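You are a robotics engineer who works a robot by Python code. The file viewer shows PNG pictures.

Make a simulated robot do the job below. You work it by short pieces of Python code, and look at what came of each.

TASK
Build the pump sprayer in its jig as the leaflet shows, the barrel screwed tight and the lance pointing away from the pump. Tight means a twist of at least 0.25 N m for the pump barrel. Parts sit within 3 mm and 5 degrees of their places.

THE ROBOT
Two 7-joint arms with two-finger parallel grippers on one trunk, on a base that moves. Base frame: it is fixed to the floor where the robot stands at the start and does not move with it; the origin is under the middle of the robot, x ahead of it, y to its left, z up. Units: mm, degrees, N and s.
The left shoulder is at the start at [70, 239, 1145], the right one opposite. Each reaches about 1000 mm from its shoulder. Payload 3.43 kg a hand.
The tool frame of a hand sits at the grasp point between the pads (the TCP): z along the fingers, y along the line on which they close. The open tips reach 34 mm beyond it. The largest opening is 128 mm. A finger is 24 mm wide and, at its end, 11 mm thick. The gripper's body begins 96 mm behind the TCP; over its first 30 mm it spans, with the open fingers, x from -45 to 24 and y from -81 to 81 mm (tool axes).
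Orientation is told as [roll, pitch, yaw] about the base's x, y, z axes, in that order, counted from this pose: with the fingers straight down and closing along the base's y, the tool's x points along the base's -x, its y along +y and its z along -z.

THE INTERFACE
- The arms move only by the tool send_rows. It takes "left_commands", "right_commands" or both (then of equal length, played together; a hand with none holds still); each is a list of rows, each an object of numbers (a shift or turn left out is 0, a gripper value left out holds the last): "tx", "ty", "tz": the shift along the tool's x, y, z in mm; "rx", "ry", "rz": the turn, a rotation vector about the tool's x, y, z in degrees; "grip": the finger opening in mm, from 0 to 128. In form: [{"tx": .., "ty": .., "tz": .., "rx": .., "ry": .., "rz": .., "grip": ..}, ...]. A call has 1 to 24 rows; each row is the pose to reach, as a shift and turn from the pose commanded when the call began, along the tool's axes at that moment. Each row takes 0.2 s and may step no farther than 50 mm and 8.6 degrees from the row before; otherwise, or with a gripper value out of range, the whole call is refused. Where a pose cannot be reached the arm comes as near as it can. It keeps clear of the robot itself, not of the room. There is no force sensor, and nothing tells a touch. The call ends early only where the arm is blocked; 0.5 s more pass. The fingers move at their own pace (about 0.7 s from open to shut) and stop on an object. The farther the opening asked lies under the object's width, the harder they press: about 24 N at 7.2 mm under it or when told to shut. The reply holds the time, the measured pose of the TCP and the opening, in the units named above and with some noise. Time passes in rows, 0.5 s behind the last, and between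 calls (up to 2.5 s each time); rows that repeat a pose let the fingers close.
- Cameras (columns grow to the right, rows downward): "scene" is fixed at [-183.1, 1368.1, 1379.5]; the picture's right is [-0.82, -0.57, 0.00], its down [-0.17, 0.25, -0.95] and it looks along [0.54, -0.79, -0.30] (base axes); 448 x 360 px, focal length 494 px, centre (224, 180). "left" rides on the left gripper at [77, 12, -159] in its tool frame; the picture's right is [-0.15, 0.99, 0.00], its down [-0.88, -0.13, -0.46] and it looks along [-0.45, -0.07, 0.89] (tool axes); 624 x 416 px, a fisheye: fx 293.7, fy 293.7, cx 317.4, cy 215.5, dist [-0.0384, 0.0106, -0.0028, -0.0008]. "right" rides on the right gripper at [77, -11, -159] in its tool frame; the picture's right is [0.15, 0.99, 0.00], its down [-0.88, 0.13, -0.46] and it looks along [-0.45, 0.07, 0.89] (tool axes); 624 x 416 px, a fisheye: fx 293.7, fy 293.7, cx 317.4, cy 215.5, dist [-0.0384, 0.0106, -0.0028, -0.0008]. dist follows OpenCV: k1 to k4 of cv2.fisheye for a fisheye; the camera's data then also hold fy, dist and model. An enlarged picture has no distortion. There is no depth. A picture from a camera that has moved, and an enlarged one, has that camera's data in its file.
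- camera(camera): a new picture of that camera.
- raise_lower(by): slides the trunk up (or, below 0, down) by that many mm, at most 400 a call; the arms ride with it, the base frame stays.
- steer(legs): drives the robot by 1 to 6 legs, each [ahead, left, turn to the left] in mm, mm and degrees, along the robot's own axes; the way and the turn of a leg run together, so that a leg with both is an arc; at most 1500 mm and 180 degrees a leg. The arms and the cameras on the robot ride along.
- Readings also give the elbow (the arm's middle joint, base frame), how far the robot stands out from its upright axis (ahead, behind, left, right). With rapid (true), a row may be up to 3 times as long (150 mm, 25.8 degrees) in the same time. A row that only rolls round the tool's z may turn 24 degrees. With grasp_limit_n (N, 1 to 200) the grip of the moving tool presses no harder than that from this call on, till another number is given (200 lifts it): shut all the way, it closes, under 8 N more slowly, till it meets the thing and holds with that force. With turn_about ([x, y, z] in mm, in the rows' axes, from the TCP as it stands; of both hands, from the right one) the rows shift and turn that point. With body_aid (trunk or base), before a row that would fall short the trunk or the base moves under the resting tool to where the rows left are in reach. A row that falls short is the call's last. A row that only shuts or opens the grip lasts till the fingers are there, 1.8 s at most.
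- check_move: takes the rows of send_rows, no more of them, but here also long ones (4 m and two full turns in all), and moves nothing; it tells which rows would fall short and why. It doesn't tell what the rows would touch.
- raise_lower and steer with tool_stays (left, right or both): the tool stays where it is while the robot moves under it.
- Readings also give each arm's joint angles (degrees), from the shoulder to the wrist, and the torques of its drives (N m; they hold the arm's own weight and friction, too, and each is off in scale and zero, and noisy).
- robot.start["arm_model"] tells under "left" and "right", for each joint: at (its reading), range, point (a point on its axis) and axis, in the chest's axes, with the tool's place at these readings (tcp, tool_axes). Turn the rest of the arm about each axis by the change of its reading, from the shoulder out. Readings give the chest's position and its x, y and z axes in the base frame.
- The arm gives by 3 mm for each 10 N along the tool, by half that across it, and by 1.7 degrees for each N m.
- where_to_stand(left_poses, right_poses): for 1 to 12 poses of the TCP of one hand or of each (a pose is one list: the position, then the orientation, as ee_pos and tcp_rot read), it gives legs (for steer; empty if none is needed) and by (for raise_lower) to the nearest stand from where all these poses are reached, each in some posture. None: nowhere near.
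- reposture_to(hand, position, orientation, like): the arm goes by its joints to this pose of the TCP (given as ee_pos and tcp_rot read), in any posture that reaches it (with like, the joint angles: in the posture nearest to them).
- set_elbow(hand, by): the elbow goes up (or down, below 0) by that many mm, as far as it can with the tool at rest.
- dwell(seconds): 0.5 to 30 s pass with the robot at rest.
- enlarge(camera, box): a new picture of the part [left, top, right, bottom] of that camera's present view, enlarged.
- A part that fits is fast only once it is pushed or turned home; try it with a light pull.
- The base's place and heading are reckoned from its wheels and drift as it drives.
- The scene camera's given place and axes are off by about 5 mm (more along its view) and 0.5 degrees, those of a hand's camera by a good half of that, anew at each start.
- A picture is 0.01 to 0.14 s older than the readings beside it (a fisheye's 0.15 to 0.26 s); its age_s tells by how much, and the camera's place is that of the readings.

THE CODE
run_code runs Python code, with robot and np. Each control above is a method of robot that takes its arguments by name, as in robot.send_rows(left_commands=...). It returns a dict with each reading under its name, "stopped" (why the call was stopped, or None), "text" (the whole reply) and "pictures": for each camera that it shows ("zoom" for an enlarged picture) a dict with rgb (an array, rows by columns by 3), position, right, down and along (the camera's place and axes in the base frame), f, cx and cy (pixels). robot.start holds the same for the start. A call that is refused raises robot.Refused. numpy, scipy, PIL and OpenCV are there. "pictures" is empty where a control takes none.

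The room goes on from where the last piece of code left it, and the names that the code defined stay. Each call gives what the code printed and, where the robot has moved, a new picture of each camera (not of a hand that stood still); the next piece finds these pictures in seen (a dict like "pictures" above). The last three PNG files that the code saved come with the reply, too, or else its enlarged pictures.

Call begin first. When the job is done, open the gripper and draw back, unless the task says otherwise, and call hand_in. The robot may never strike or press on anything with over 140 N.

Request:
begin()

```text
The code runs in /workdir/runs/start0.
time_s: 0.0
left_ee_pos: [596.2, 324.8, 1155.6]
left_tcp_rot: [0.1, 0.1, 0.1]
left_finger_gap: 128.1
left_joint angles: [106.7, 47.0, -76.1, 91.7, -76.8, 115.2, -130.9]
left_joint torques: [21.84, -4.27, 9.94, -2.43, -0.11, -0.19, 0.26]
left_elbow: [373.0, 531.5, 1240.8]
right_ee_pos: [404.0, -178.5, 1200.5]
right_tcp_rot: [0.1, 0.1, 0.1]
right_finger_gap: 127.7
right_joint angles: [109.3, 37.5, -60.2, 120.2, -52.7, 115.0, -84.4]
right_joint torques: [18.18, -3.46, 6.22, -4.36, 0.09, -0.03, 0.04]
right_elbow: [403.4, -478.8, 1277.6]
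trunk travel left (down, up): [-625.0, 315.0]
robot x, y, heading: [0.7, -3.9, -0.1]
stands out: [654.0, 299.0, 613.0, 559.0]
chest position: [4.4, 0.8, 1144.8]
chest axes: [[1.0, 0.0, -0.0039], [0.0, 1.0, -0.0004], [0.0039, 0.0004, 1.0]]
at 0 s; pictures: scene, right, left
```

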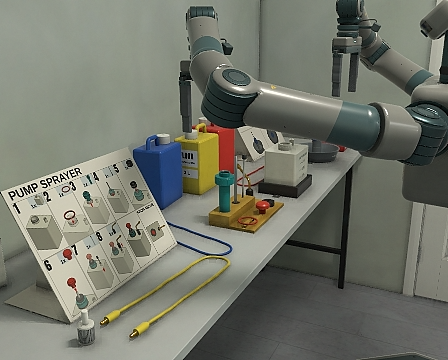

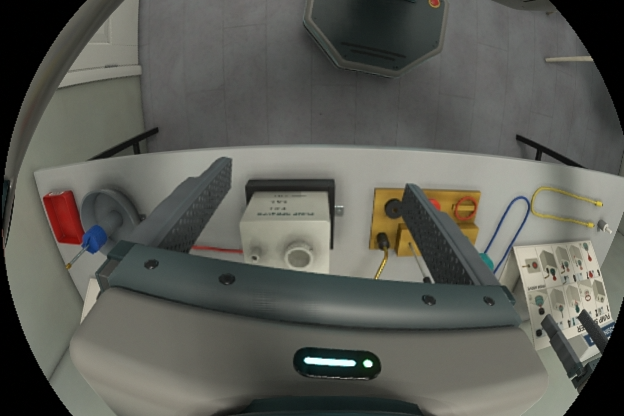

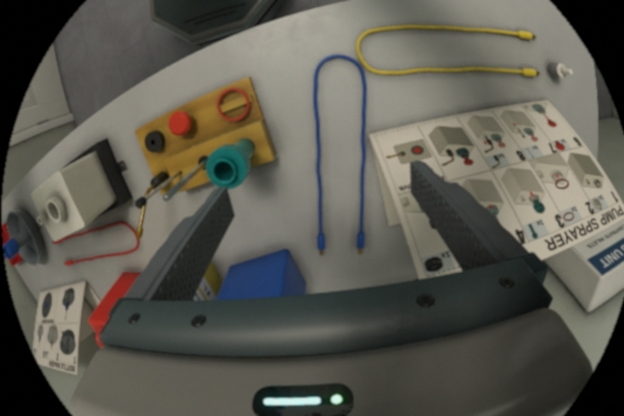

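```python
print(robot.start.keys())
print(robot.start['arm_model'])
for k,v in robot.start['pictures'].items():
    print(k,{a:(b if a!='rgb' else b.shape) for a,b in v.items()})
from PIL import Image
r=robot.enlarge(camera='scene',box=[0,140,190,330])
Image.fromarray(r['pictures']['zoom']['rgb']).save('a.png')
print(r['text'])
r=robot.enlarge(camera='scene',box=[190,110,340,250])
Image.fromarray(r['pictures']['zoom']['rgb']).save('b.png')
r=robot.enlarge(camera='left',box=[360,80,624,300])
Image.fromarray(r['pictures']['zoom']['rgb']).save('c.png')
print({a:(b if a!='rgb' else b.shape) for a,b in r['pictures']['zoom'].items()})
```

```text
dict_keys(['stopped', 'text', 'time_s', 'left_ee_pos', 'left_tcp_rot', 'left_finger_gap', 'left_joint angles', 'left_joint torques', 'left_elbow', 'right_ee_pos', 'right_tcp_rot', 'right_finger_gap', 'right_joint angles', 'right_joint torques', 'right_elbow', 'trunk travel left (down, up)', 'robot x, y, heading', 'stands out', 'chest position', 'chest axes', 'pictures', 'arm_model'])
{'left': {'at': [106.69, 46.99, -76.09, 91.69, -76.79, 115.23, -130.86], 'range': [[-66.0, 170.0], [-23.0, 147.0], [-147.0, 147.0], [2.0, 144.0], [-164.0, 164.0], [-115.0, 115.0], [-172.0, 172.0]], 'point': [[65.5, 162.8, 0.7], [65.5, 239.0, 0.7], [149.4, 332.9, 26.3], [364.9, 530.6, 100.1], [450.3, 480.2, 153.4], [585.3, 323.7, 251.8], [585.7, 323.7, 196.8]], 'axis': [[0.0, -1.0, -0.0004], [-0.2909, -0.0004, 0.9567], [-0.6526, -0.7312, -0.1988], [0.4506, -0.1636, -0.8776], [-0.5897, 0.6835, -0.4303], [0.7555, 0.6551, 0.0053], [-0.0069, -0.0002, 1.0]], 'slides': [False, False, False, False, False, False, False], 'tcp': [586.9, 323.8, 15.8], 'tool_axes': [[-1.0, -0.0013, -0.0069], [-0.0013, 1.0, 0.0002], [0.0069, 0.0002, -1.0]]}, 'right': {'at': [109.3, 37.48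, -60.16, 120.23, -52.73, 115.0, -84.43], 'range': [[-66.0, 170.0], [-23.0, 147.0], [-147.0, 147.0], [2.0, 144.0], [-164.0, 164.0], [-115.0, 115.0], [-172.0, 172.0]], 'point': [[65.5, -163.8, 0.6], [65.5, -239.9, 0.5], [161.6, -318.1, 34.6], [396.7, -478.2, 135.1], [413.5, -387.0, 198.9], [392.8, -180.8, 296.1], [393.2, -180.7, 241.1]], 'axis': [[0.0, -1.0, -0.0004], [0.3342, 0.0004, -0.9425], [0.7479, -0.6086, 0.2649], [-0.5752, -0.3952, 0.7162], [-0.0904, 0.9009, 0.4245], [-0.9953, -0.0965, -0.0071], [0.0068, 0.0027, -1.0]], 'slides': [False, False, False, False, False, False, False], 'tcp': [394.4, -180.2, 60.1], 'tool_axes': [[-1.0, 0.0006, -0.0068], [0.0006, 1.0, 0.0027], [0.0068, 0.0027, -1.0]]}}
scene {'position': array([-183.1, 1368.1, 1379.5]), 'right': array([-0.8243, -0.5662,  0.    ]), 'down': array([-0.1694,  0.2467, -0.9542]), 'along': array([ 0.5402, -0.7865, -0.2993]), 'f': 494.5, 'cx': 224.0, 'cy': 180.0, 'age_s': 0.107, 'rgb': (360, 448, 3)}
right {'position': array([ 325.6, -190.4, 1359.4]), 'right': array([-0.1458,  0.9893,  0.0012]), 'down': array([0.8812, 0.1294, 0.4546]), 'along': array([ 0.4496,  0.0673, -0.8907]), 'f': 293.7, 'cx': 317.4, 'cy': 215.5, 'fy': 293.7, 'dist': array([-0.0384,  0.0106, -0.0028, -0.0008]), 'model': 'fisheye', 'age_s': 0.178, 'rgb': (416, 624, 3)}
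left {'position': array([ 520.3,  335.8, 1313.9]), 'right': array([ 1.454e-01,  9.894e-01, -8.000e-04]), 'down': array([ 0.881 , -0.1291,  0.455 ]), 'along': array([ 0.45  , -0.0668, -0.8905]), 'f': 293.7, 'cx': 317.4, 'cy': 215.5, 'fy': 293.7, 'dist': array([-0.0384,  0.0106, -0.0028, -0.0008]), 'model': 'fisheye', 'age_s': 0.235, 'rgb': (416, 624, 3)}
1.89 times; it has an f, cx and cy of its own
{'position': array([ 520.3,  335.8, 1313.9]), 'right': array([ 1.454e-01,  9.894e-01, -8.000e-04]), 'down': array([ 0.881 , -0.1291,  0.455 ]), 'along': array([ 0.45  , -0.0668, -0.8905]), 'f': 145.5, 'cx': 311.8, 'cy': 311.8, 'age_s': 0.235, 'rgb': (624, 624, 3)}
at 0 s; pictures: a.png, b.png, c.png
```

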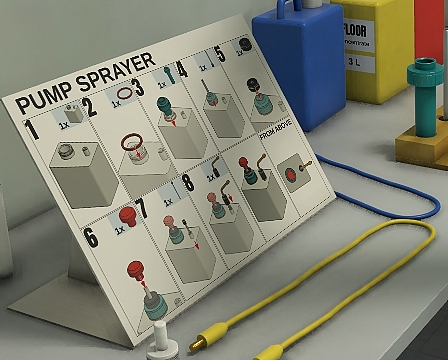

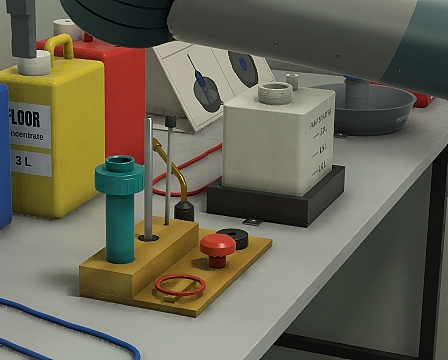

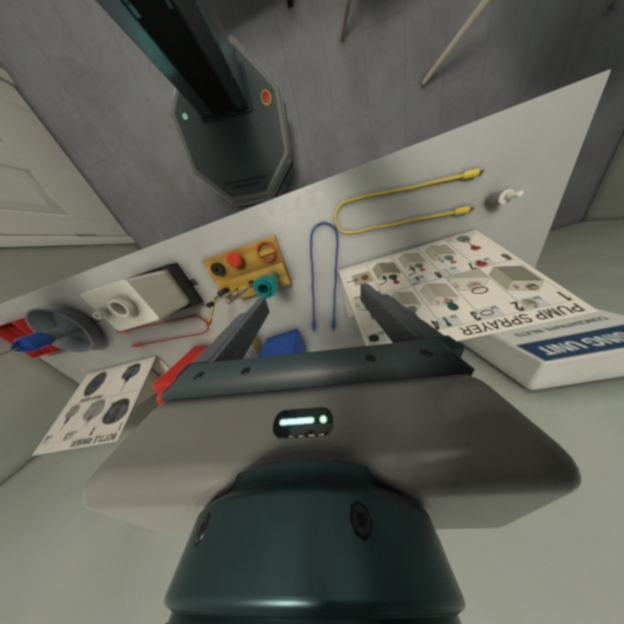

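```python
def zoom(cam,box,name,scale=2):
    r=robot.enlarge(camera=cam,box=box)
    p=r['pictures']['zoom']
    im=Image.fromarray(p['rgb'])
    if scale!=1: im=im.resize((int(im.width*scale),int(im.height*scale)),Image.LANCZOS)
    im.save(name)
    print(r['text'],p['f'],p['cx'],p['cy'],p['rgb'].shape)
    return p
zoom('scene',[5,175,95,260],'a.png')
zoom('scene',[75,155,165,235],'b.png')
zoom('scene',[35,235,125,320],'c.png')
```

```text
4.24 times; it has an f, cx and cy of its own 2094.5 948.7 21.2 (360, 448, 3)
4.50 times; it has an f, cx and cy of its own 2225.5 692.0 112.5 (360, 448, 3)
4.24 times; it has an f, cx and cy of its own 2094.5 833.9 -232.9 (360, 448, 3)
at 0 s; pictures: a.png, b.png, c.png
```

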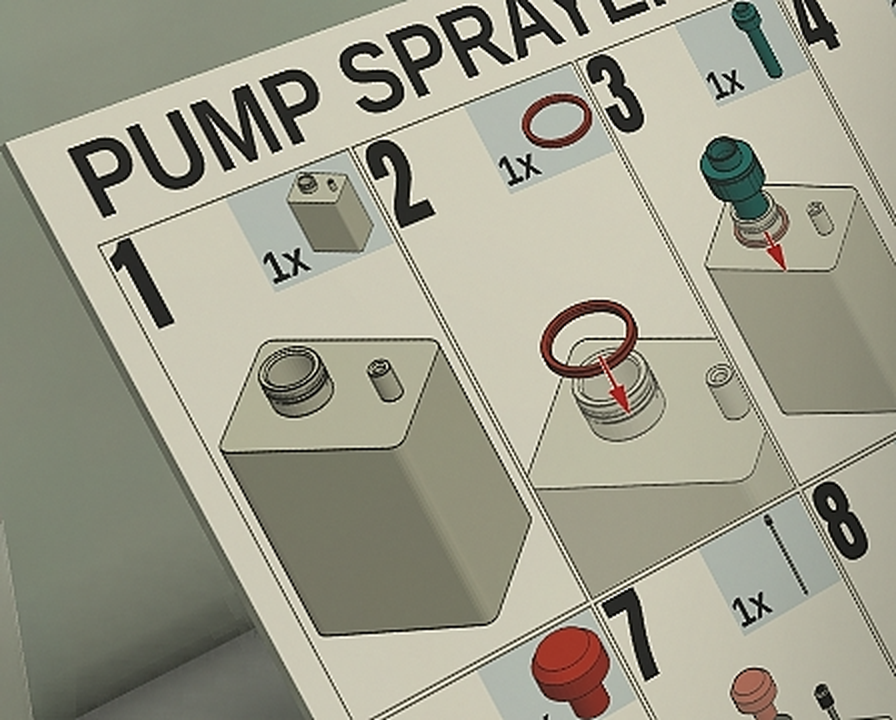

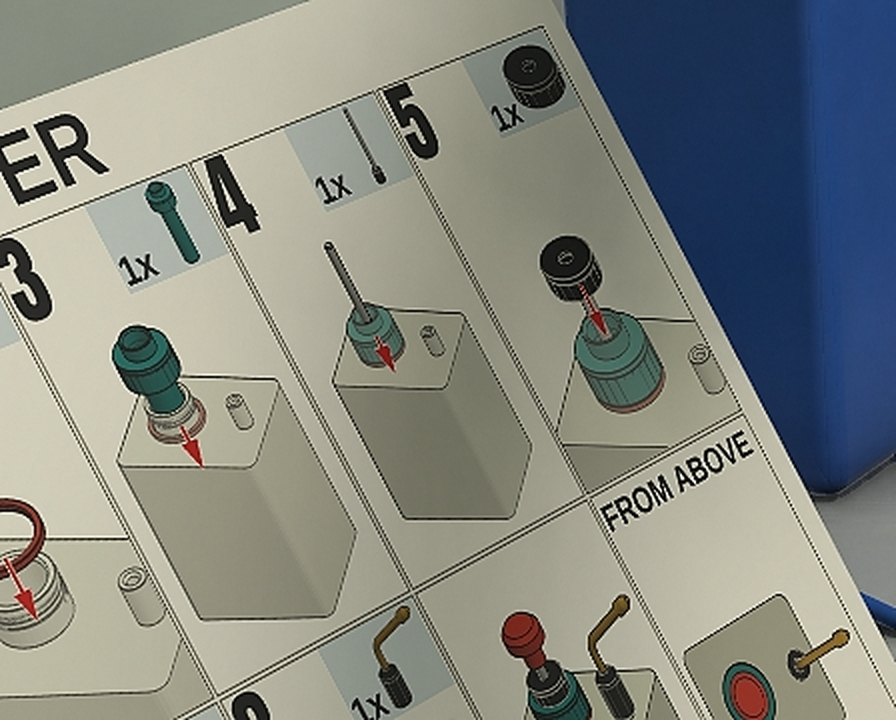

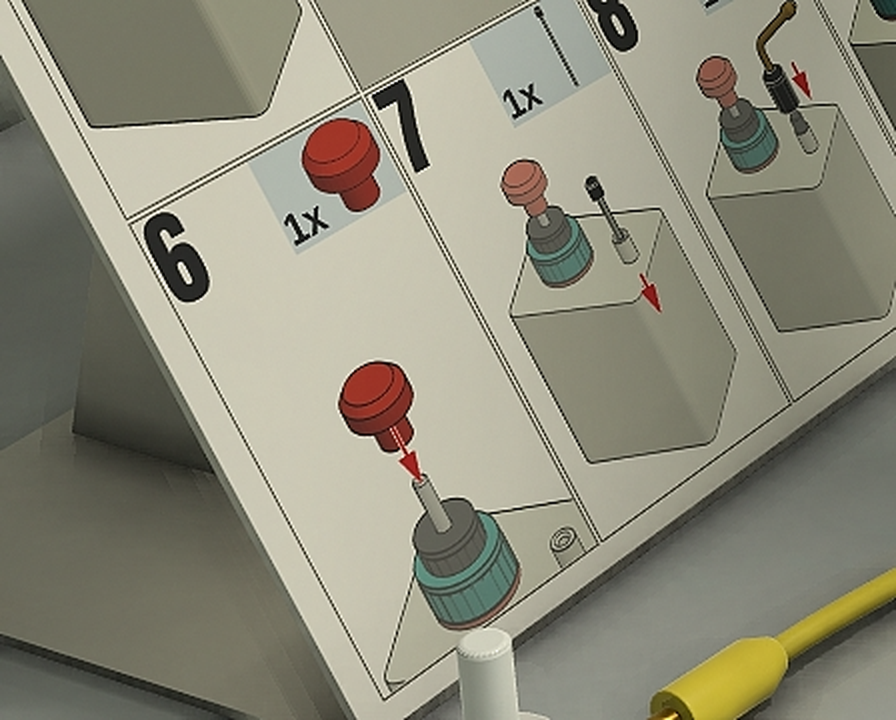

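```python
zoom('scene',[100,200,180,280],'a.png')
zoom('scene',[205,160,290,240],'b.png')
zoom('scene',[250,130,330,205],'c.png')
```

```text
4.50 times; it has an f, cx and cy of its own 2225.5 602.0 -90.0 (360, 448, 3)
4.50 times; it has an f, cx and cy of its own 2225.5 118.2 90.0 (360, 448, 3)
4.80 times; it has an f, cx and cy of its own 2373.8 -92.8 240.0 (360, 448, 3)
at 0 s; pictures: a.png, b.png, c.png
```

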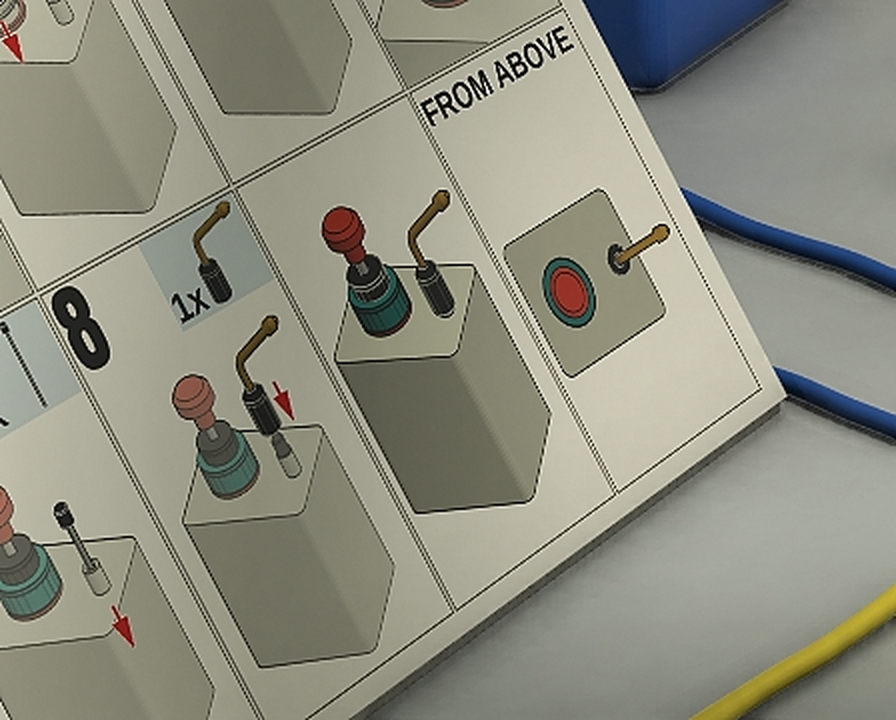

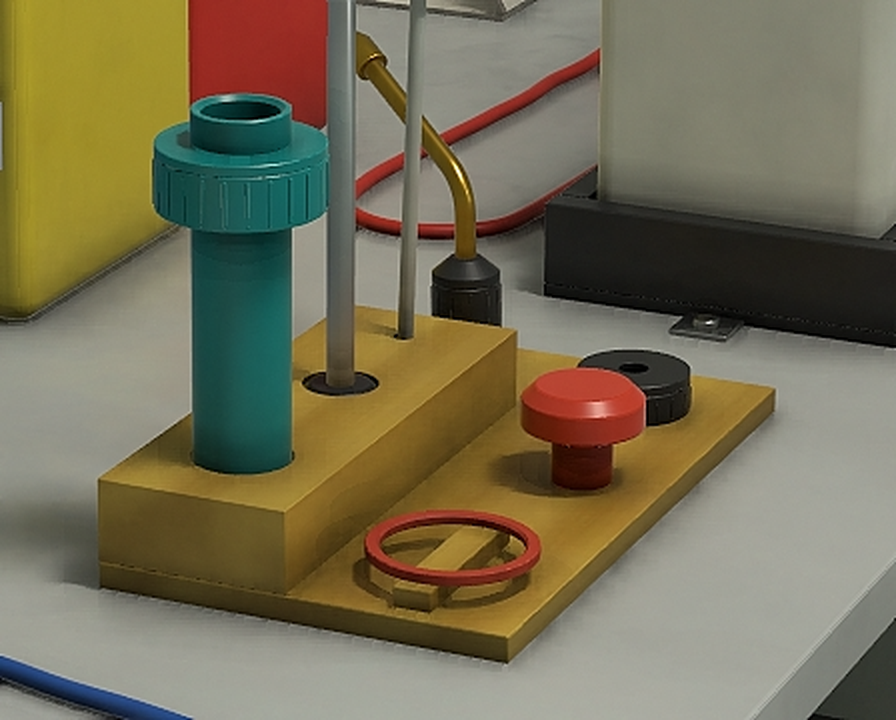

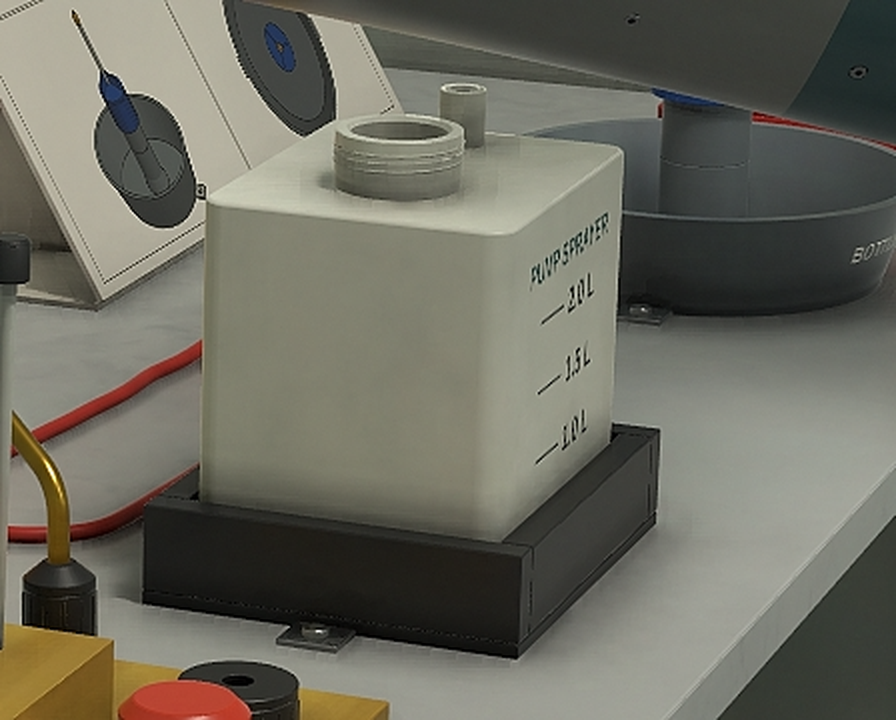

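```python
import cv2, json, time
from scipy.spatial.transform import Rotation as Rot
R0=np.diag([-1.,1.,-1.])
def rpy2R(rpy): return Rot.from_euler('xyz',rpy,degrees=True).as_matrix()@R0
def R2rpy(R): return Rot.from_matrix(R@R0.T).as_euler('xyz',degrees=True)
def camR(p): return np.stack([p['right'],p['down'],p['along']],1)
def ray(p,uv):
    u,v=uv
    x=(u-p['cx'])/p['f']; y=(v-p['cy'])/p.get('fy',p['f'])
    if p.get('model')=='fisheye':
        td=np.hypot(x,y); k=p['dist']; t=td
        for _ in range(20):
            t=td/(1+k[0]*t**2+k[1]*t**4+k[2]*t**6+k[3]*t**8)
        d=np.array([x/td*np.sin(t),y/td*np.sin(t),np.cos(t)]) if td>1e-9 else np.array([0,0,1.])
    else:
        d=np.array([x,y,1.]); d/=np.linalg.norm(d)
    d=camR(p)@d
    return np.array(p['position'],float),d/np.linalg.norm(d)
def proj(p,X):
    X=np.atleast_2d(np.array(X,float))
    c=(X-p['position'])@camR(p)
    if p.get('model')=='fisheye':
        r=np.hypot(c[:,0],c[:,1]); t=np.arctan2(r,c[:,2]); k=p['dist']
        td=t*(1+k[0]*t**2+k[1]*t**4+k[2]*t**6+k[3]*t**8)
        uv=np.stack([p['cx']+p['f']*td*c[:,0]/r,p['cy']+p['f']*td*c[:,1]/r],1)
    else:
        uv=np.stack([p['cx']+p['f']*c[:,0]/c[:,2],p['cy']+p['f']*c[:,1]/c[:,2]],1)
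    return uv
def tri(rays):
    A=np.zeros((3,3));b=np.zeros(3)
    for o,d in rays:
        M=np.eye(3)-np.outer(d,d);A+=M;b+=M@o
    X=np.linalg.solve(A,b)
    return X,[float(np.linalg.norm(np.cross(X-o,d))) for o,d in rays]
def onz(p,uv,z):
    o,d=ray(p,uv); return o+d*(z-o[2])/d[2]
np.set_printoptions(precision=2,suppress=True,linewidth=150)
S=robot.start['pictures']
z1=zoom('right',[235,170,355,290],'a.png',1.5)
z2=zoom('right',[365,175,500,290],'b.png',1.5)
z3=zoom('left',[130,70,280,220],'c.png',1.5)
print({a:(b if a!='rgb' else b.shape) for a,b in z1.items()})
```

```text
4.95 times; it has an f, cx and cy of its own 1453.3 431.4 234.2 (624, 624, 3)
3.61 times; it has an f, cx and cy of its own 1060.5 -174.2 235.6 (624, 624, 3)
2.92 times; it has an f, cx and cy of its own 856.5 733.7 588.9 (624, 624, 3)
{'position': array([ 325.6, -190.4, 1359.4]), 'right': array([-0.15,  0.99,  0.  ]), 'down': array([0.88, 0.13, 0.45]), 'along': array([ 0.45,  0.07, -0.89]), 'f': 1453.3, 'cx': 431.4, 'cy': 234.2, 'age_s': 0.178, 'rgb': (624, 624, 3)}
at 0 s; pictures: a.png, b.png, c.png
```

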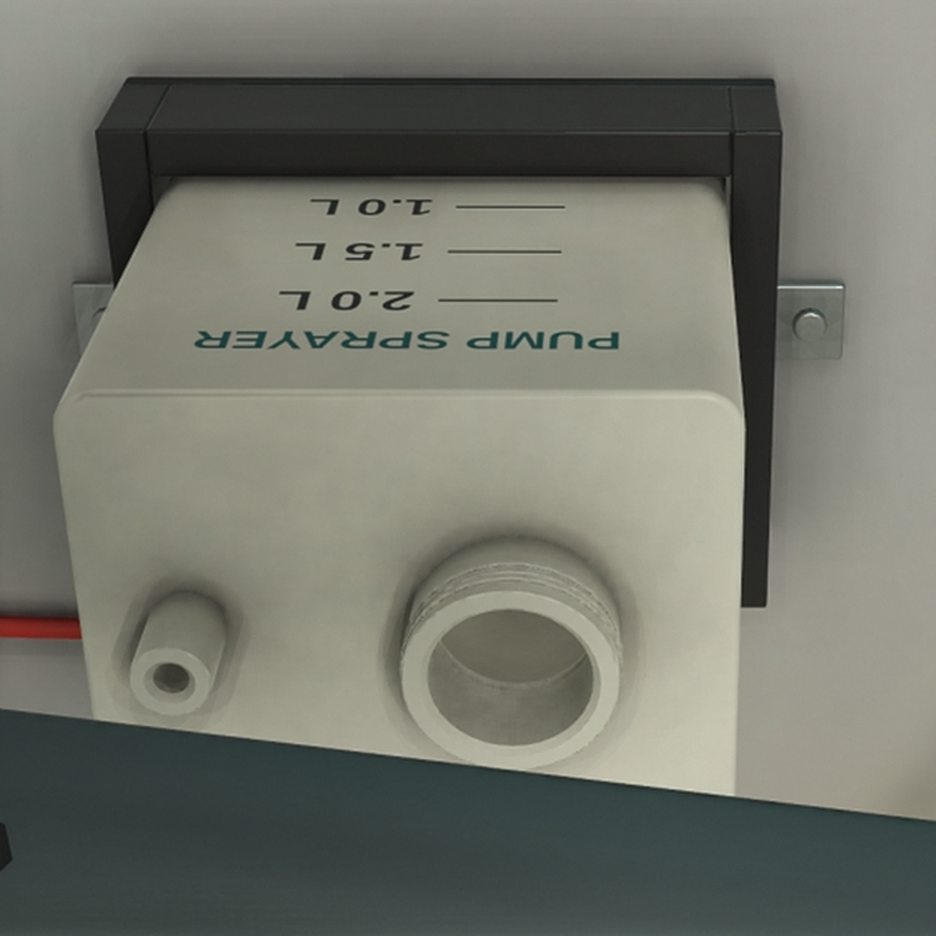

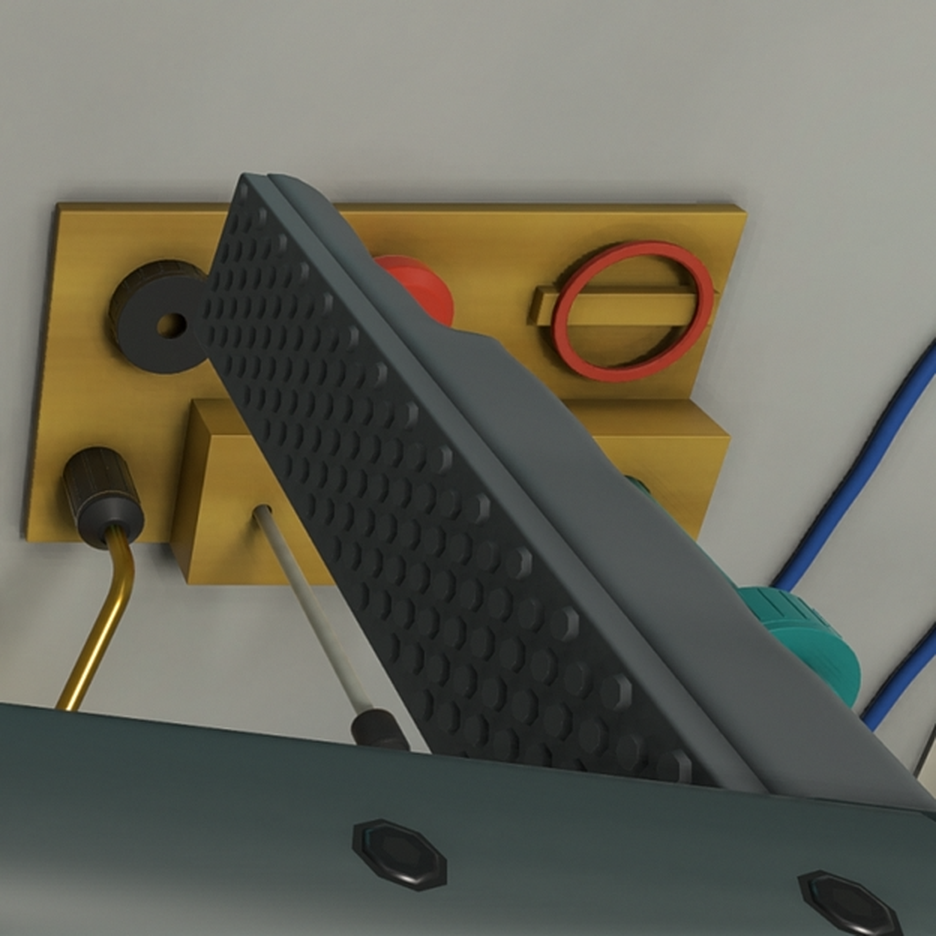

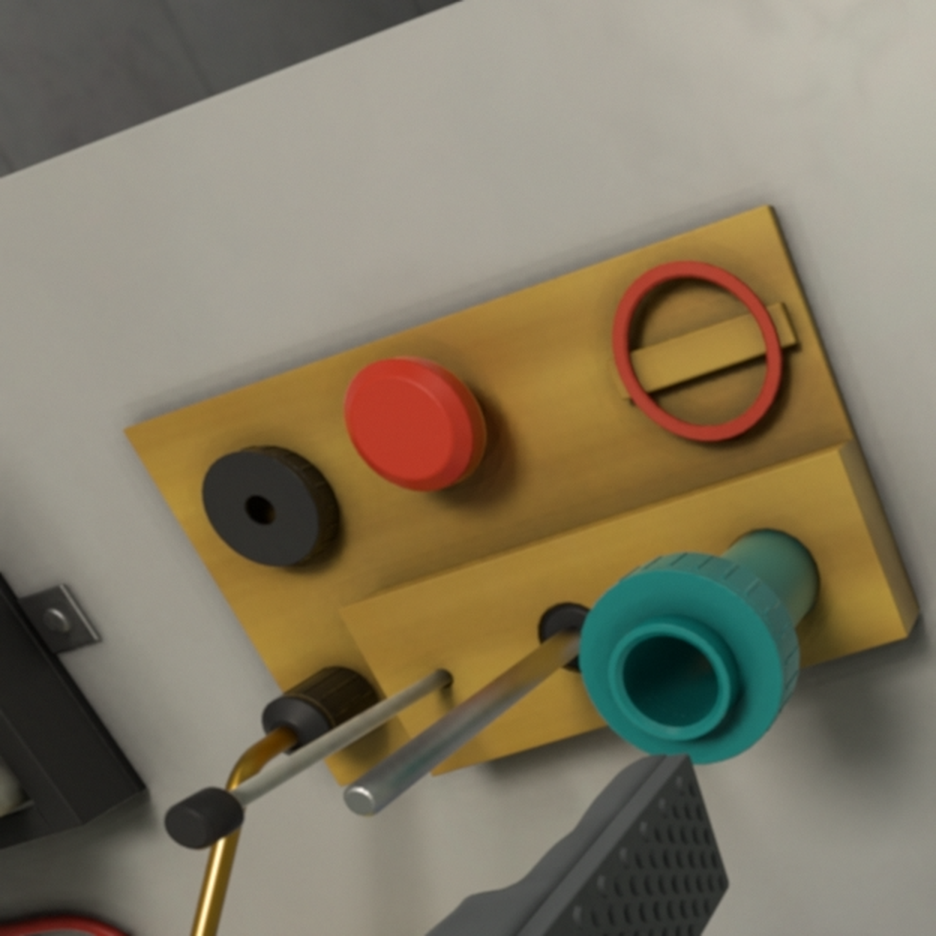

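```python
def T(*a):
    return tri([ray(p,np.array(uv)/s) for p,uv,s in a])
print('corner R',T((z2,(57,211),1.5),(z3,(125,431),1.5)))
print('corner L',T((z2,(746,211),1.5),(z3,(770,206),1.5)))
print('ring',T((z2,(633,316),1.5),(z3,(697,351),1.5)))
print('cap',T((z2,(171,326),1.5),(z3,(260,510),1.5)))
print('tube hole',T((z2,(263,512),1.5),(z3,(443,679),1.5)))
print('block corner',T((z2,(730,435),1.5),(z3,(839,449),1.5)))
print('lance base top',T((z2,(115,531),1.5),(z3,(285,736),1.5)))
zs1=zoom('scene',[250,130,330,205],'a.png')
zs2=zoom('scene',[205,160,290,240],'b.png')
zs3=zoom('scene',[205,140,280,200],'c.png')
print('neck',T((z1,(510,682),1.5),(zs1,(399,129),2)))
print('spigot',T((z1,(171,678),1.5),(zs1,(463,89),2)))
print('barrel top',T((z3,(672,680),1.5),(zs2,(241,109),2)))
print('knob top',T((z3,(405,423),1.5),(zs2,(583,386),2)))
print('ring',T((z3,(697,351),1.5),(zs2,(453,542),2)))
print('cap',T((z3,(260,510),1.5),(zs2,(633,368),2)))
```

```text
corner R (array([532.35, -39.27, 802.49]), [2.4533748714787635, 2.453374871478924])
corner L (array([495.1 , 220.7 , 797.87]), [1.603079197309077, 1.6030791973089227])
ring (array([537.35, 185.75, 812.88]), [1.2698266416407746, 1.2698266416407282])
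cap (array([565.65,   9.82, 819.46]), [2.630194951775556, 2.6301949517755867])
tube hole (array([634.13,  61.95, 833.77]), [3.7179752406296998, 3.717975240629677])
block corner (array([575.23, 232.17, 828.51]), [2.145385696789527, 2.145385696789209])
lance base top (array([643.25,   1.63, 847.61]), [4.151264032752563, 4.15126403275242])
4.80 times; it has an f, cx and cy of its own 2373.8 -92.8 240.0 (360, 448, 3)
4.50 times; it has an f, cx and cy of its own 2225.5 118.2 90.0 (360, 448, 3)
5.97 times; it has an f, cx and cy of its own 2954.1 113.5 239.7 (360, 448, 3)
neck (array([ 610.05, -177.47,  972.77]), [4.797221367756263, 4.797221367756386])
spigot (array([ 620.16, -250.25,  972.93]), [5.321486431972103, 5.321486431972383])
barrel top (array([617.69, 197.7 , 959.37]), [1.0178083887797293, 1.0178083887794092])
knob top (array([546.36,  88.64, 843.83]), [1.5986741407201388, 1.5986741407200404])
ring (array([538.94, 187.76, 819.51]), [0.7868980865293989, 0.7868980865290984])
cap (array([568.99,  12.3 , 823.29]), [1.659679352138133, 1.659679352138187])
at 0 s; pictures: a.png, b.png, c.png
```

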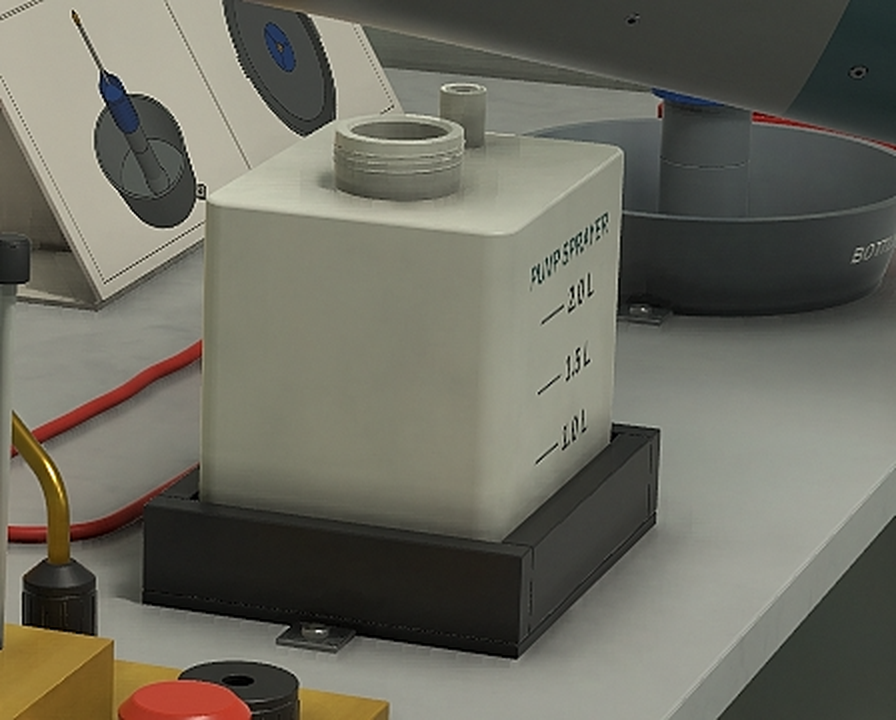

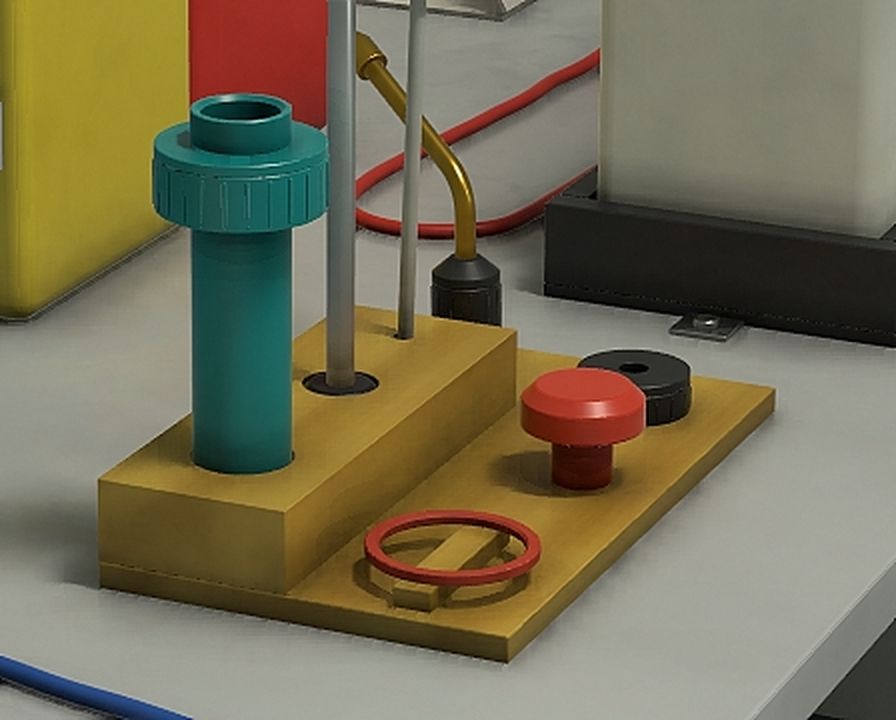

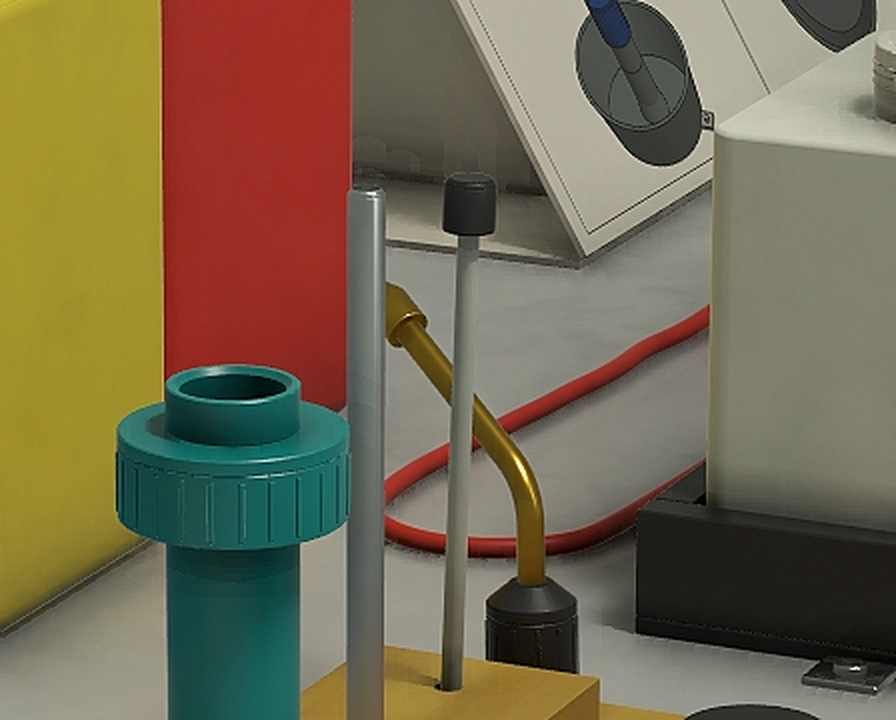

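```python
import datetime
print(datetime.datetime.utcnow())
for i in range(5):
    r=robot.dwell(seconds=0.5)
    print(r['left_ee_pos'],r['left_tcp_rot'],r['right_ee_pos'],r['right_tcp_rot'],r['left_finger_gap'],r['robot x, y, heading'],r['chest position'])
    print(r['right_joint angles'],r['right_joint torques'])
print(r['text'])
for i in range(3):
    r=robot.camera(camera='right'); p=r['pictures']['right']; print(p['position'],p['along']*100,p['right']*100)
print(r.keys())
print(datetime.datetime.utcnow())
```

```text
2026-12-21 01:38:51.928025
[596.7, 324.8, 1155.6] [0.0, 0.1, 0.1] [404.8, -179.4, 1201.3] [0.1, 0.1, 0.1] 128.1 [0.7, -3.9, -0.1] [4.5, 0.8, 1144.8]
[109.3, 37.5, -60.2, 120.1, -52.7, 115.1, -84.5] [18.0, -3.43, 6.44, -4.84, 0.12, 0.03, 0.06]
[596.7, 324.7, 1155.5] [0.0, 0.1, 0.1] [404.7, -179.3, 1201.3] [0.1, 0.1, 0.1] 128.1 [0.7, -3.9, -0.1] [4.4, 0.8, 1144.8]
[109.3, 37.5, -60.2, 120.1, -52.7, 115.1, -84.5] [18.18, -3.49, 6.45, -4.64, 0.12, 0.0, 0.01]
[596.7, 324.7, 1155.5] [0.0, 0.1, 0.1] [404.7, -179.3, 1201.3] [0.1, 0.1, 0.1] 128.1 [0.7, -3.9, -0.1] [4.4, 0.8, 1144.8]
[109.3, 37.4, -60.2, 120.1, -52.7, 115.1, -84.5] [18.48, -3.25, 6.73, -4.65, 0.09, 0.0, 0.04]
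[596.7, 324.7, 1155.5] [0.0, 0.1, 0.1] [404.7, -179.3, 1201.3] [0.1, 0.1, 0.1] 128.1 [0.7, -3.9, -0.1] [4.4, 0.8, 1144.8]
[109.3, 37.4, -60.2, 120.1, -52.7, 115.1, -84.5] [18.26, -3.06, 6.39, -4.45, 0.13, -0.01, 0.06]
[596.7, 324.7, 1155.5] [0.0, 0.1, 0.1] [404.7, -179.3, 1201.3] [0.1, 0.1, 0.1] 128.1 [0.7, -3.9, -0.1] [4.4, 0.8, 1144.8]
[109.3, 37.5, -60.2, 120.1, -52.7, 115.1, -84.5] [17.94, -2.77, 6.66, -4.46, 0.13, 0.0, 0.07]
time_s: 2.5
left_ee_pos: [596.7, 324.7, 1155.5]
left_tcp_rot: [0.0, 0.1, 0.1]
left_finger_gap: 128.1
left_joint angles: [106.7, 46.9, -76.1, 91.5, -76.8, 115.3, -130.9]
left_joint torques: [21.38, -4.2, 10.24, -2.71, 0.04, -0.06, 0.26]
left_elbow: [373.0, 531.5, 1240.8]
right_ee_pos: [404.7, -179.3, 1201.3]
right_tcp_rot: [0.1, 0.1, 0.1]
right_finger_gap: 127.7
right_joint angles: [109.3, 37.5, -60.2, 120.1, -52.7, 115.1, -84.5]
right_joint torques: [17.94, -2.77, 6.66, -4.46, 0.13, 0.0, 0.07]
right_elbow: [402.5, -477.7, 1277.3]
trunk travel left (down, up): [-625.0, 315.0]
robot x, y, heading: [0.7, -3.9, -0.1]
stands out: [655.0, 299.0, 612.0, 559.0]
chest position: [4.4, 0.8, 1144.8]
chest axes: [[1.0, 0.0, -0.0039], [0.0, 1.0, -0.0004], [0.0039, 0.0004, 1.0]]
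[ 325.7 -191.1 1360.8] [ 44.99   6.66 -89.06] [-14.57  98.93   0.04]
[ 325.7 -191.1 1360.8] [ 44.99   6.66 -89.06] [-14.57  98.93   0.04]
[ 325.7 -191.1 1360.8] [ 44.99   6.66 -89.06] [-14.57  98.93   0.04]
dict_keys(['stopped', 'text', 'taken', 'pictures'])
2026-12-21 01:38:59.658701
at 3 s; pictures: scene
```

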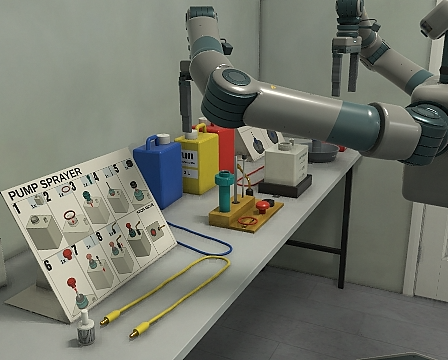

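```python
from scipy.optimize import least_squares
AM=robot.start['arm_model']
def fk(hand,q,full=False):
    m=AM[hand]; R=np.eye(3); t=np.zeros(3); pts=[];axs=[]
    for i in range(7):
        a=np.array(m['axis'][i]); a=a/np.linalg.norm(a); p=np.array(m['point'][i])
        pts.append(R@p+t); axs.append(R@a)
        Ri=Rot.from_rotvec(a*np.radians(q[i]-m['at'][i])).as_matrix()
        t=R@(p-Ri@p)+t; R=R@Ri
    P=R@np.array(m['tcp'])+t; Rt=R@np.array(m['tool_axes']).T
    return (P,Rt,np.array(pts),np.array(axs)) if full else (P,Rt)
def ik(hand,P,R,q0,chest,w=0.02):
    rg=np.array(AM[hand]['range']); mid=rg.mean(1); half=(rg[:,1]-rg[:,0])/2
    def f(q):
        p,r=fk(hand,q)
        return np.r_[p+chest-P,5*np.degrees(Rot.from_matrix(r@R.T).as_rotvec()),w*(q-q0),2*((q-mid)/half)**4]
    s=least_squares(f,np.clip(q0,rg[:,0]+.1,rg[:,1]-.1),bounds=(rg[:,0],rg[:,1]))
    return s.x,np.linalg.norm(s.fun[:6]),fk(hand,s.x,True)[2][3]+chest
q0=np.array(AM['right']['at'])
for h in (0,100,200,300):
    print('raise',h)
    for P in ([538,186,845],[617,197,935],[617,197,1150],[610,-177,1150],[610,-177,985],[620,-250,1170],[566,10,840]):
        q,e,el=ik('right',np.array(P),rpy2R([0,0,8]),q0,np.array([4.4,0.8,1145+h]))
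        print(P,q.round(0),round(e,1),el.round(0))
```

```text
raise 0
[538, 186, 845] [  87.   -8.  -96.   79.  -92.   84. -101.] 0.0 [ 489. -146. 1119.]
[617, 197, 935] [  95.  -13.  -94.   59.  -83.   88. -117.] 0.0 [ 479. -112. 1179.]
[617, 197, 1150] [ 115.  -18.  -93.   41.  -66.  101. -127.] 0.1 [ 431.  -75. 1311.]
[610, -177, 1150] [ 117.   32.  -95.   89.  -67.  100. -130.] 0.0 [ 409. -440. 1316.]
[610, -177, 985] [ 100.   36.  -93.   99.  -82.   91. -125.] 0.0 [ 431. -464. 1208.]
[620, -250, 1170] [ 119.   38.  -97.   86.  -67.  103. -139.] 0.0 [ 384. -476. 1319.]
[566, 10, 840] [  86.   15.  -96.   97.  -94.   84. -105.] 0.0 [ 491. -317. 1116.]
raise 100
[538, 186, 845] [  76.   -9.  -99.   74. -101.   80. -103.] 0.0 [ 476. -140. 1145.]
[617, 197, 935] [  85.  -13.  -96.   57.  -91.   84. -117.] 0.0 [ 478. -109. 1209.]
[617, 197, 1150] [ 106.  -14.  -93.   54.  -74.   94. -120.] 0.1 [ 462. -102. 1355.]
[610, -177, 1150] [ 107.   35.  -93.   97.  -76.   95. -126.] 0.0 [ 425. -458. 1351.]
[610, -177, 985] [  90.   36.  -94.  100.  -91.   86. -124.] 0.0 [ 435. -466. 1242.]
[620, -250, 1170] [ 109.   41.  -94.   94.  -75.   97. -135.] 0.0 [ 395. -497. 1356.]
[566, 10, 840] [  77.   14.  -98.   92. -103.   79. -107.] 0.0 [ 482. -310. 1146.]
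raise 200
[538, 186, 845] [  67.  -11. -101.   64. -108.   75. -109.] 0.0 [ 449. -126. 1178.]
[617, 197, 935] [  76.  -15.  -97.   50.  -99.   79. -121.] 0.1 [ 461.  -95. 1242.]
[617, 197, 1150] [  96.  -13.  -94.   58.  -82.   89. -117.] 0.0 [ 478. -111. 1389.]
[610, -177, 1150] [  96.   36.  -93.  100.  -85.   90. -124.] 0.0 [ 433. -465. 1385.]
[610, -177, 985] [  80.   35.  -95.   97.  -99.   81. -125.] 0.0 [ 433. -459. 1280.]
[620, -250, 1170] [  98.   43.  -93.   98.  -84.   92. -133.] 0.0 [ 402. -508. 1392.]
[566, 10, 840] [  68.   12. -101.   84. -110.   73. -111.] 0.0 [ 464. -294. 1183.]
raise 300
[538, 186, 845] [  57.  -16. -102.   46. -113.   67. -118.] 0.1 [ 406.  -92. 1222.]
[617, 197, 935] [  66.  -21.  -98.   34. -103.   72. -130.] 0.1 [ 423.  -57. 1283.]
[617, 197, 1150] [  87.  -13.  -96.   58.  -90.   84. -117.] 0.0 [ 479. -110. 1419.]
[610, -177, 1150] [  86.   36.  -94.  100.  -94.   85. -124.] 0.0 [ 435. -464. 1420.]
[610, -177, 985] [  72.   33.  -97.   91. -106.   74. -127.] 0.0 [ 428. -443. 1323.]
[620, -250, 1170] [  88.   43.  -93.   99.  -92.   86. -132.] 0.0 [ 404. -509. 1431.]
[566, 10, 840] [  60.    8. -103.   70. -114.   66. -117.] 0.0 [ 439. -265. 1227.]
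at 3 s; pictures: none, as the robot has not moved
```

```python
last={}
CMD={}
def upd(r):
    global last
    if 'right_ee_pos' in r: last=r
    return r
def meas(h,r=None):
    r=r or last
    return np.array(r[h+'_ee_pos'],float),rpy2R(r[h+'_tcp_rot'])
def sync(h=None):
    upd(robot.dwell(seconds=0.5))
    for k in ([h] if h else ['left','right']): CMD[k]=meas(k)
def rowof(h,P,R,grip=None):
    p0,r0=CMD[h]
    t=r0.T@(np.array(P)-p0); rv=np.degrees(Rot.from_matrix(r0.T@R).as_rotvec())
    d=dict(tx=float(t[0]),ty=float(t[1]),tz=float(t[2]),rx=float(rv[0]),ry=float(rv[1]),rz=float(rv[2]))
    if grip is not None: d['grip']=float(grip)
    return d
def err(h):
    p,R=meas(h); pc,Rc=CMD[h]
    return p-pc,np.degrees(Rot.from_matrix(R@Rc.T).as_rotvec())
def st(h):
    dp,dr=err(h)
    print(h,'pos',last[h+'_ee_pos'],'rot',last[h+'_tcp_rot'],'gap',last[h+'_finger_gap'],'| dp',dp,'dr',dr,'\n   q',last[h+'_joint angles'],'tau',last[h+'_joint torques'])
class Stopped(Exception): pass
def play(h,poses,grip=None,**kw):
    r=None
    i=0
    while i<len(poses):
        chunk=[]
        for P,R in poses[i:i+24]:
            if np.degrees(Rot.from_matrix(CMD[h][1].T@R).magnitude())>170: break
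            chunk.append((P,R))
        rows=[rowof(h,P,R,grip) for P,R in chunk]
        r=upd(robot.send_rows(**{h+'_commands':rows},**kw))
        if r['stopped']:
            print('STOPPED',r['stopped']); print(r['text'])
            CMD[h]=meas(h); raise Stopped(r['stopped'])
        CMD[h]=(np.array(chunk[-1][0],float),chunk[-1][1]); i+=len(chunk)
    return r
def path(p0,r0,P,R,step=30,astep=6,ease=True):
    rv=Rot.from_matrix(R@r0.T).as_rotvec()
    n=max(1,int(np.ceil(max(np.linalg.norm(P-p0)/step,np.degrees(np.linalg.norm(rv))/astep))))
    if ease and n>=3:
        w=np.ones(n+2); w[0]=w[-1]=0.35; w[1]=w[-2]=0.7
        s=np.cumsum(w)/w.sum()
    else: s=np.arange(1,n+1)/n
    return [(p0+(P-p0)*k,Rot.from_rotvec(rv*k).as_matrix()@r0) for k in s]
def move(h,P=None,R=None,grip=None,step=30,astep=6,hold=1,show=True,**kw):
    p0,r0=CMD[h]
    P=p0 if P is None else np.array(P,float)
    if R is None: R=r0
    elif np.shape(R)==(3,): R=rpy2R(R)
    poses=path(p0,r0,P,R,step,astep)+[(P,R)]*hold
    r=play(h,poses,grip,**kw)
    if show: st(h)
    return r
def rel(h,d,**kw): return move(h,CMD[h][0]+np.array(d,float),**kw)
def grip(h,g,n=4,**kw):
    r=play(h,[CMD[h]]*n,g,**kw); st(h); return r
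r=upd(robot.raise_lower(by=100)); print(r['text'])
sync()
move('left',[500,430,1230],[0,0,0])
move('right',[470,-150,1200],[0,0,0])
```

```text
time_s: 4.5
left_ee_pos: [597.5, 326.1, 1254.3]
left_tcp_rot: [0.0, 0.1, 0.1]
left_finger_gap: 128.1
left_joint angles: [106.7, 47.1, -76.1, 91.7, -76.8, 115.2, -130.9]
left_joint torques: [22.44, -5.5, 10.55, -2.14, -0.05, -0.07, 0.28]
left_elbow: [370.4, 530.5, 1338.7]
right_ee_pos: [405.0, -178.7, 1300.6]
right_tcp_rot: [0.1, 0.2, 0.1]
right_finger_gap: 127.7
right_joint angles: [109.1, 37.5, -60.1, 120.4, -52.7, 115.0, -84.3]
right_joint torques: [18.34, -3.47, 6.85, -4.43, 0.22, 0.06, 0.09]
right_elbow: [402.0, -477.6, 1378.2]
trunk travel left (down, up): [-725.0, 215.0]
robot x, y, heading: [0.7, -3.9, -0.1]
stands out: [655.0, 299.0, 613.0, 559.0]
chest position: [5.5, 1.0, 1244.6]
chest axes: [[1.0, 0.0, -0.0042], [0.0, 1.0, -0.0005], [0.0042, 0.0005, 1.0]]
left pos [498.9, 430.6, 1231.8] rot [0.0, 0.1, 0.1] gap 128.1 | dp [-1.1  0.6  1.8] dr [-0.   0.1  0.1] 
   q [119.7, 66.4, -92.1, 106.2, -70.8, 110.4, -136.8] tau [15.65, -9.93, 10.49, -3.06, -0.04, -0.08, 0.32]
right pos [467.3, -150.4, 1201.4] rot [0.1, 0.1, 0.1] gap 127.7 | dp [-2.7 -0.4  1.4] dr [0.1 0.1 0.1] 
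   q [108.9, 37.9, -80.6, 119.7, -66.3, 100.1, -94.7] tau [20.11, -2.48, 8.71, -2.95, 0.25, 0.09, 0.09]
at 10 s; pictures: scene, right, left
```

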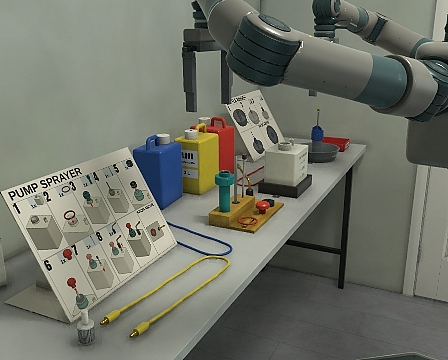

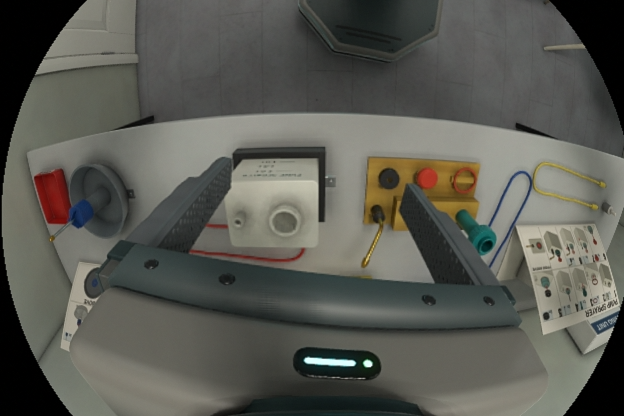

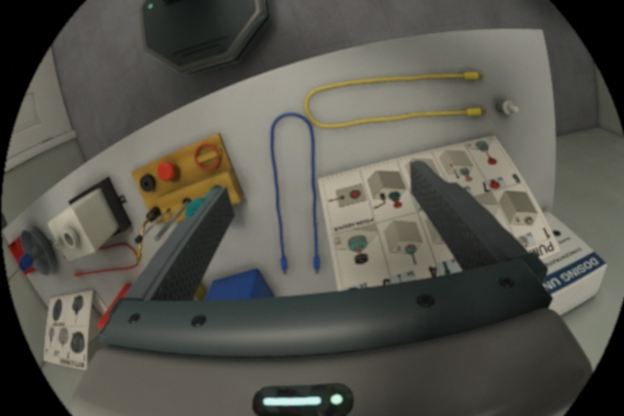

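```python
DB={}
def snap(cam):
    return robot.camera(camera=cam)['pictures'][cam]
def look(cam,X,half_px=50,key=None,name=None,scale=1.5,p=None):
    p=p or snap(cam)
    u,v=proj(p,X)[0]
    W,H=(448,360) if cam=='scene' else (624,416)
    hx=half_px*(448/360 if cam=='scene' else 1)
    box=[max(0,u-hx),max(0,v-half_px),min(W,u+hx),min(H,v+half_px)]
    z=robot.enlarge(camera=cam,box=[int(round(b)) for b in box])['pictures']['zoom']
    z['cam']=cam
    if cam!='scene': z['tcp']=meas(cam); z['q']=last[cam+'_joint angles']
    if key: DB[key]=z
    if name:
        im=Image.fromarray(z['rgb']); im.resize((int(im.width*scale),int(im.height*scale)),Image.LANCZOS).save(name)
    return z
for i in range(3):
    upd(robot.dwell(seconds=0.5)); print(err('right'))
NECK=np.array([610,-177,973.]); SPIG=np.array([620,-250,973.])
mid=(NECK+SPIG)/2
move('right',[600,-210,1080],[0,0,8])
upd(robot.dwell(seconds=0.5)); st('right')
z=look('right',mid,80,'t0','a.png')
print(z['f'])
p,R=meas('right'); print(R.T@(z['position']-p), R.T@camR(z))
```

```text
(array([-2.7, -0.6,  1.6]), array([0.1, 0.1, 0.1]))
(array([-2.7, -0.6,  1.7]), array([0.1, 0.1, 0.1]))
(array([-2.7, -0.6,  1.7]), array([0.1, 0.1, 0.1]))
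right pos [598.9, -212.0, 1081.5] rot [0.1, 0.1, 8.0] gap 127.7 | dp [-1.1 -2.   1.5] dr [ 0.09  0.11 -0.  ] 
   q [96.0, 41.0, -87.0, 103.5, -84.0, 95.6, -125.1] tau [22.28, -1.92, 9.66, -0.99, 0.06, -0.12, 0.05]
right pos [598.9, -211.8, 1081.4] rot [0.1, 0.0, 7.9] gap 127.7 | dp [-1.1 -1.8  1.4] dr [ 0.1   0.01 -0.1 ] 
   q [96.0, 41.0, -87.1, 103.5, -84.1, 95.5, -125.0] tau [23.23, -1.41, 9.82, -0.97, 0.11, 0.0, 0.03]
1041.9
[  78.66  -10.01 -157.12] [[ 0.15 -0.88 -0.45]
 [ 0.99  0.13  0.06]
 [ 0.   -0.45  0.89]]
at 15 s; pictures: scene, right, a.png
```

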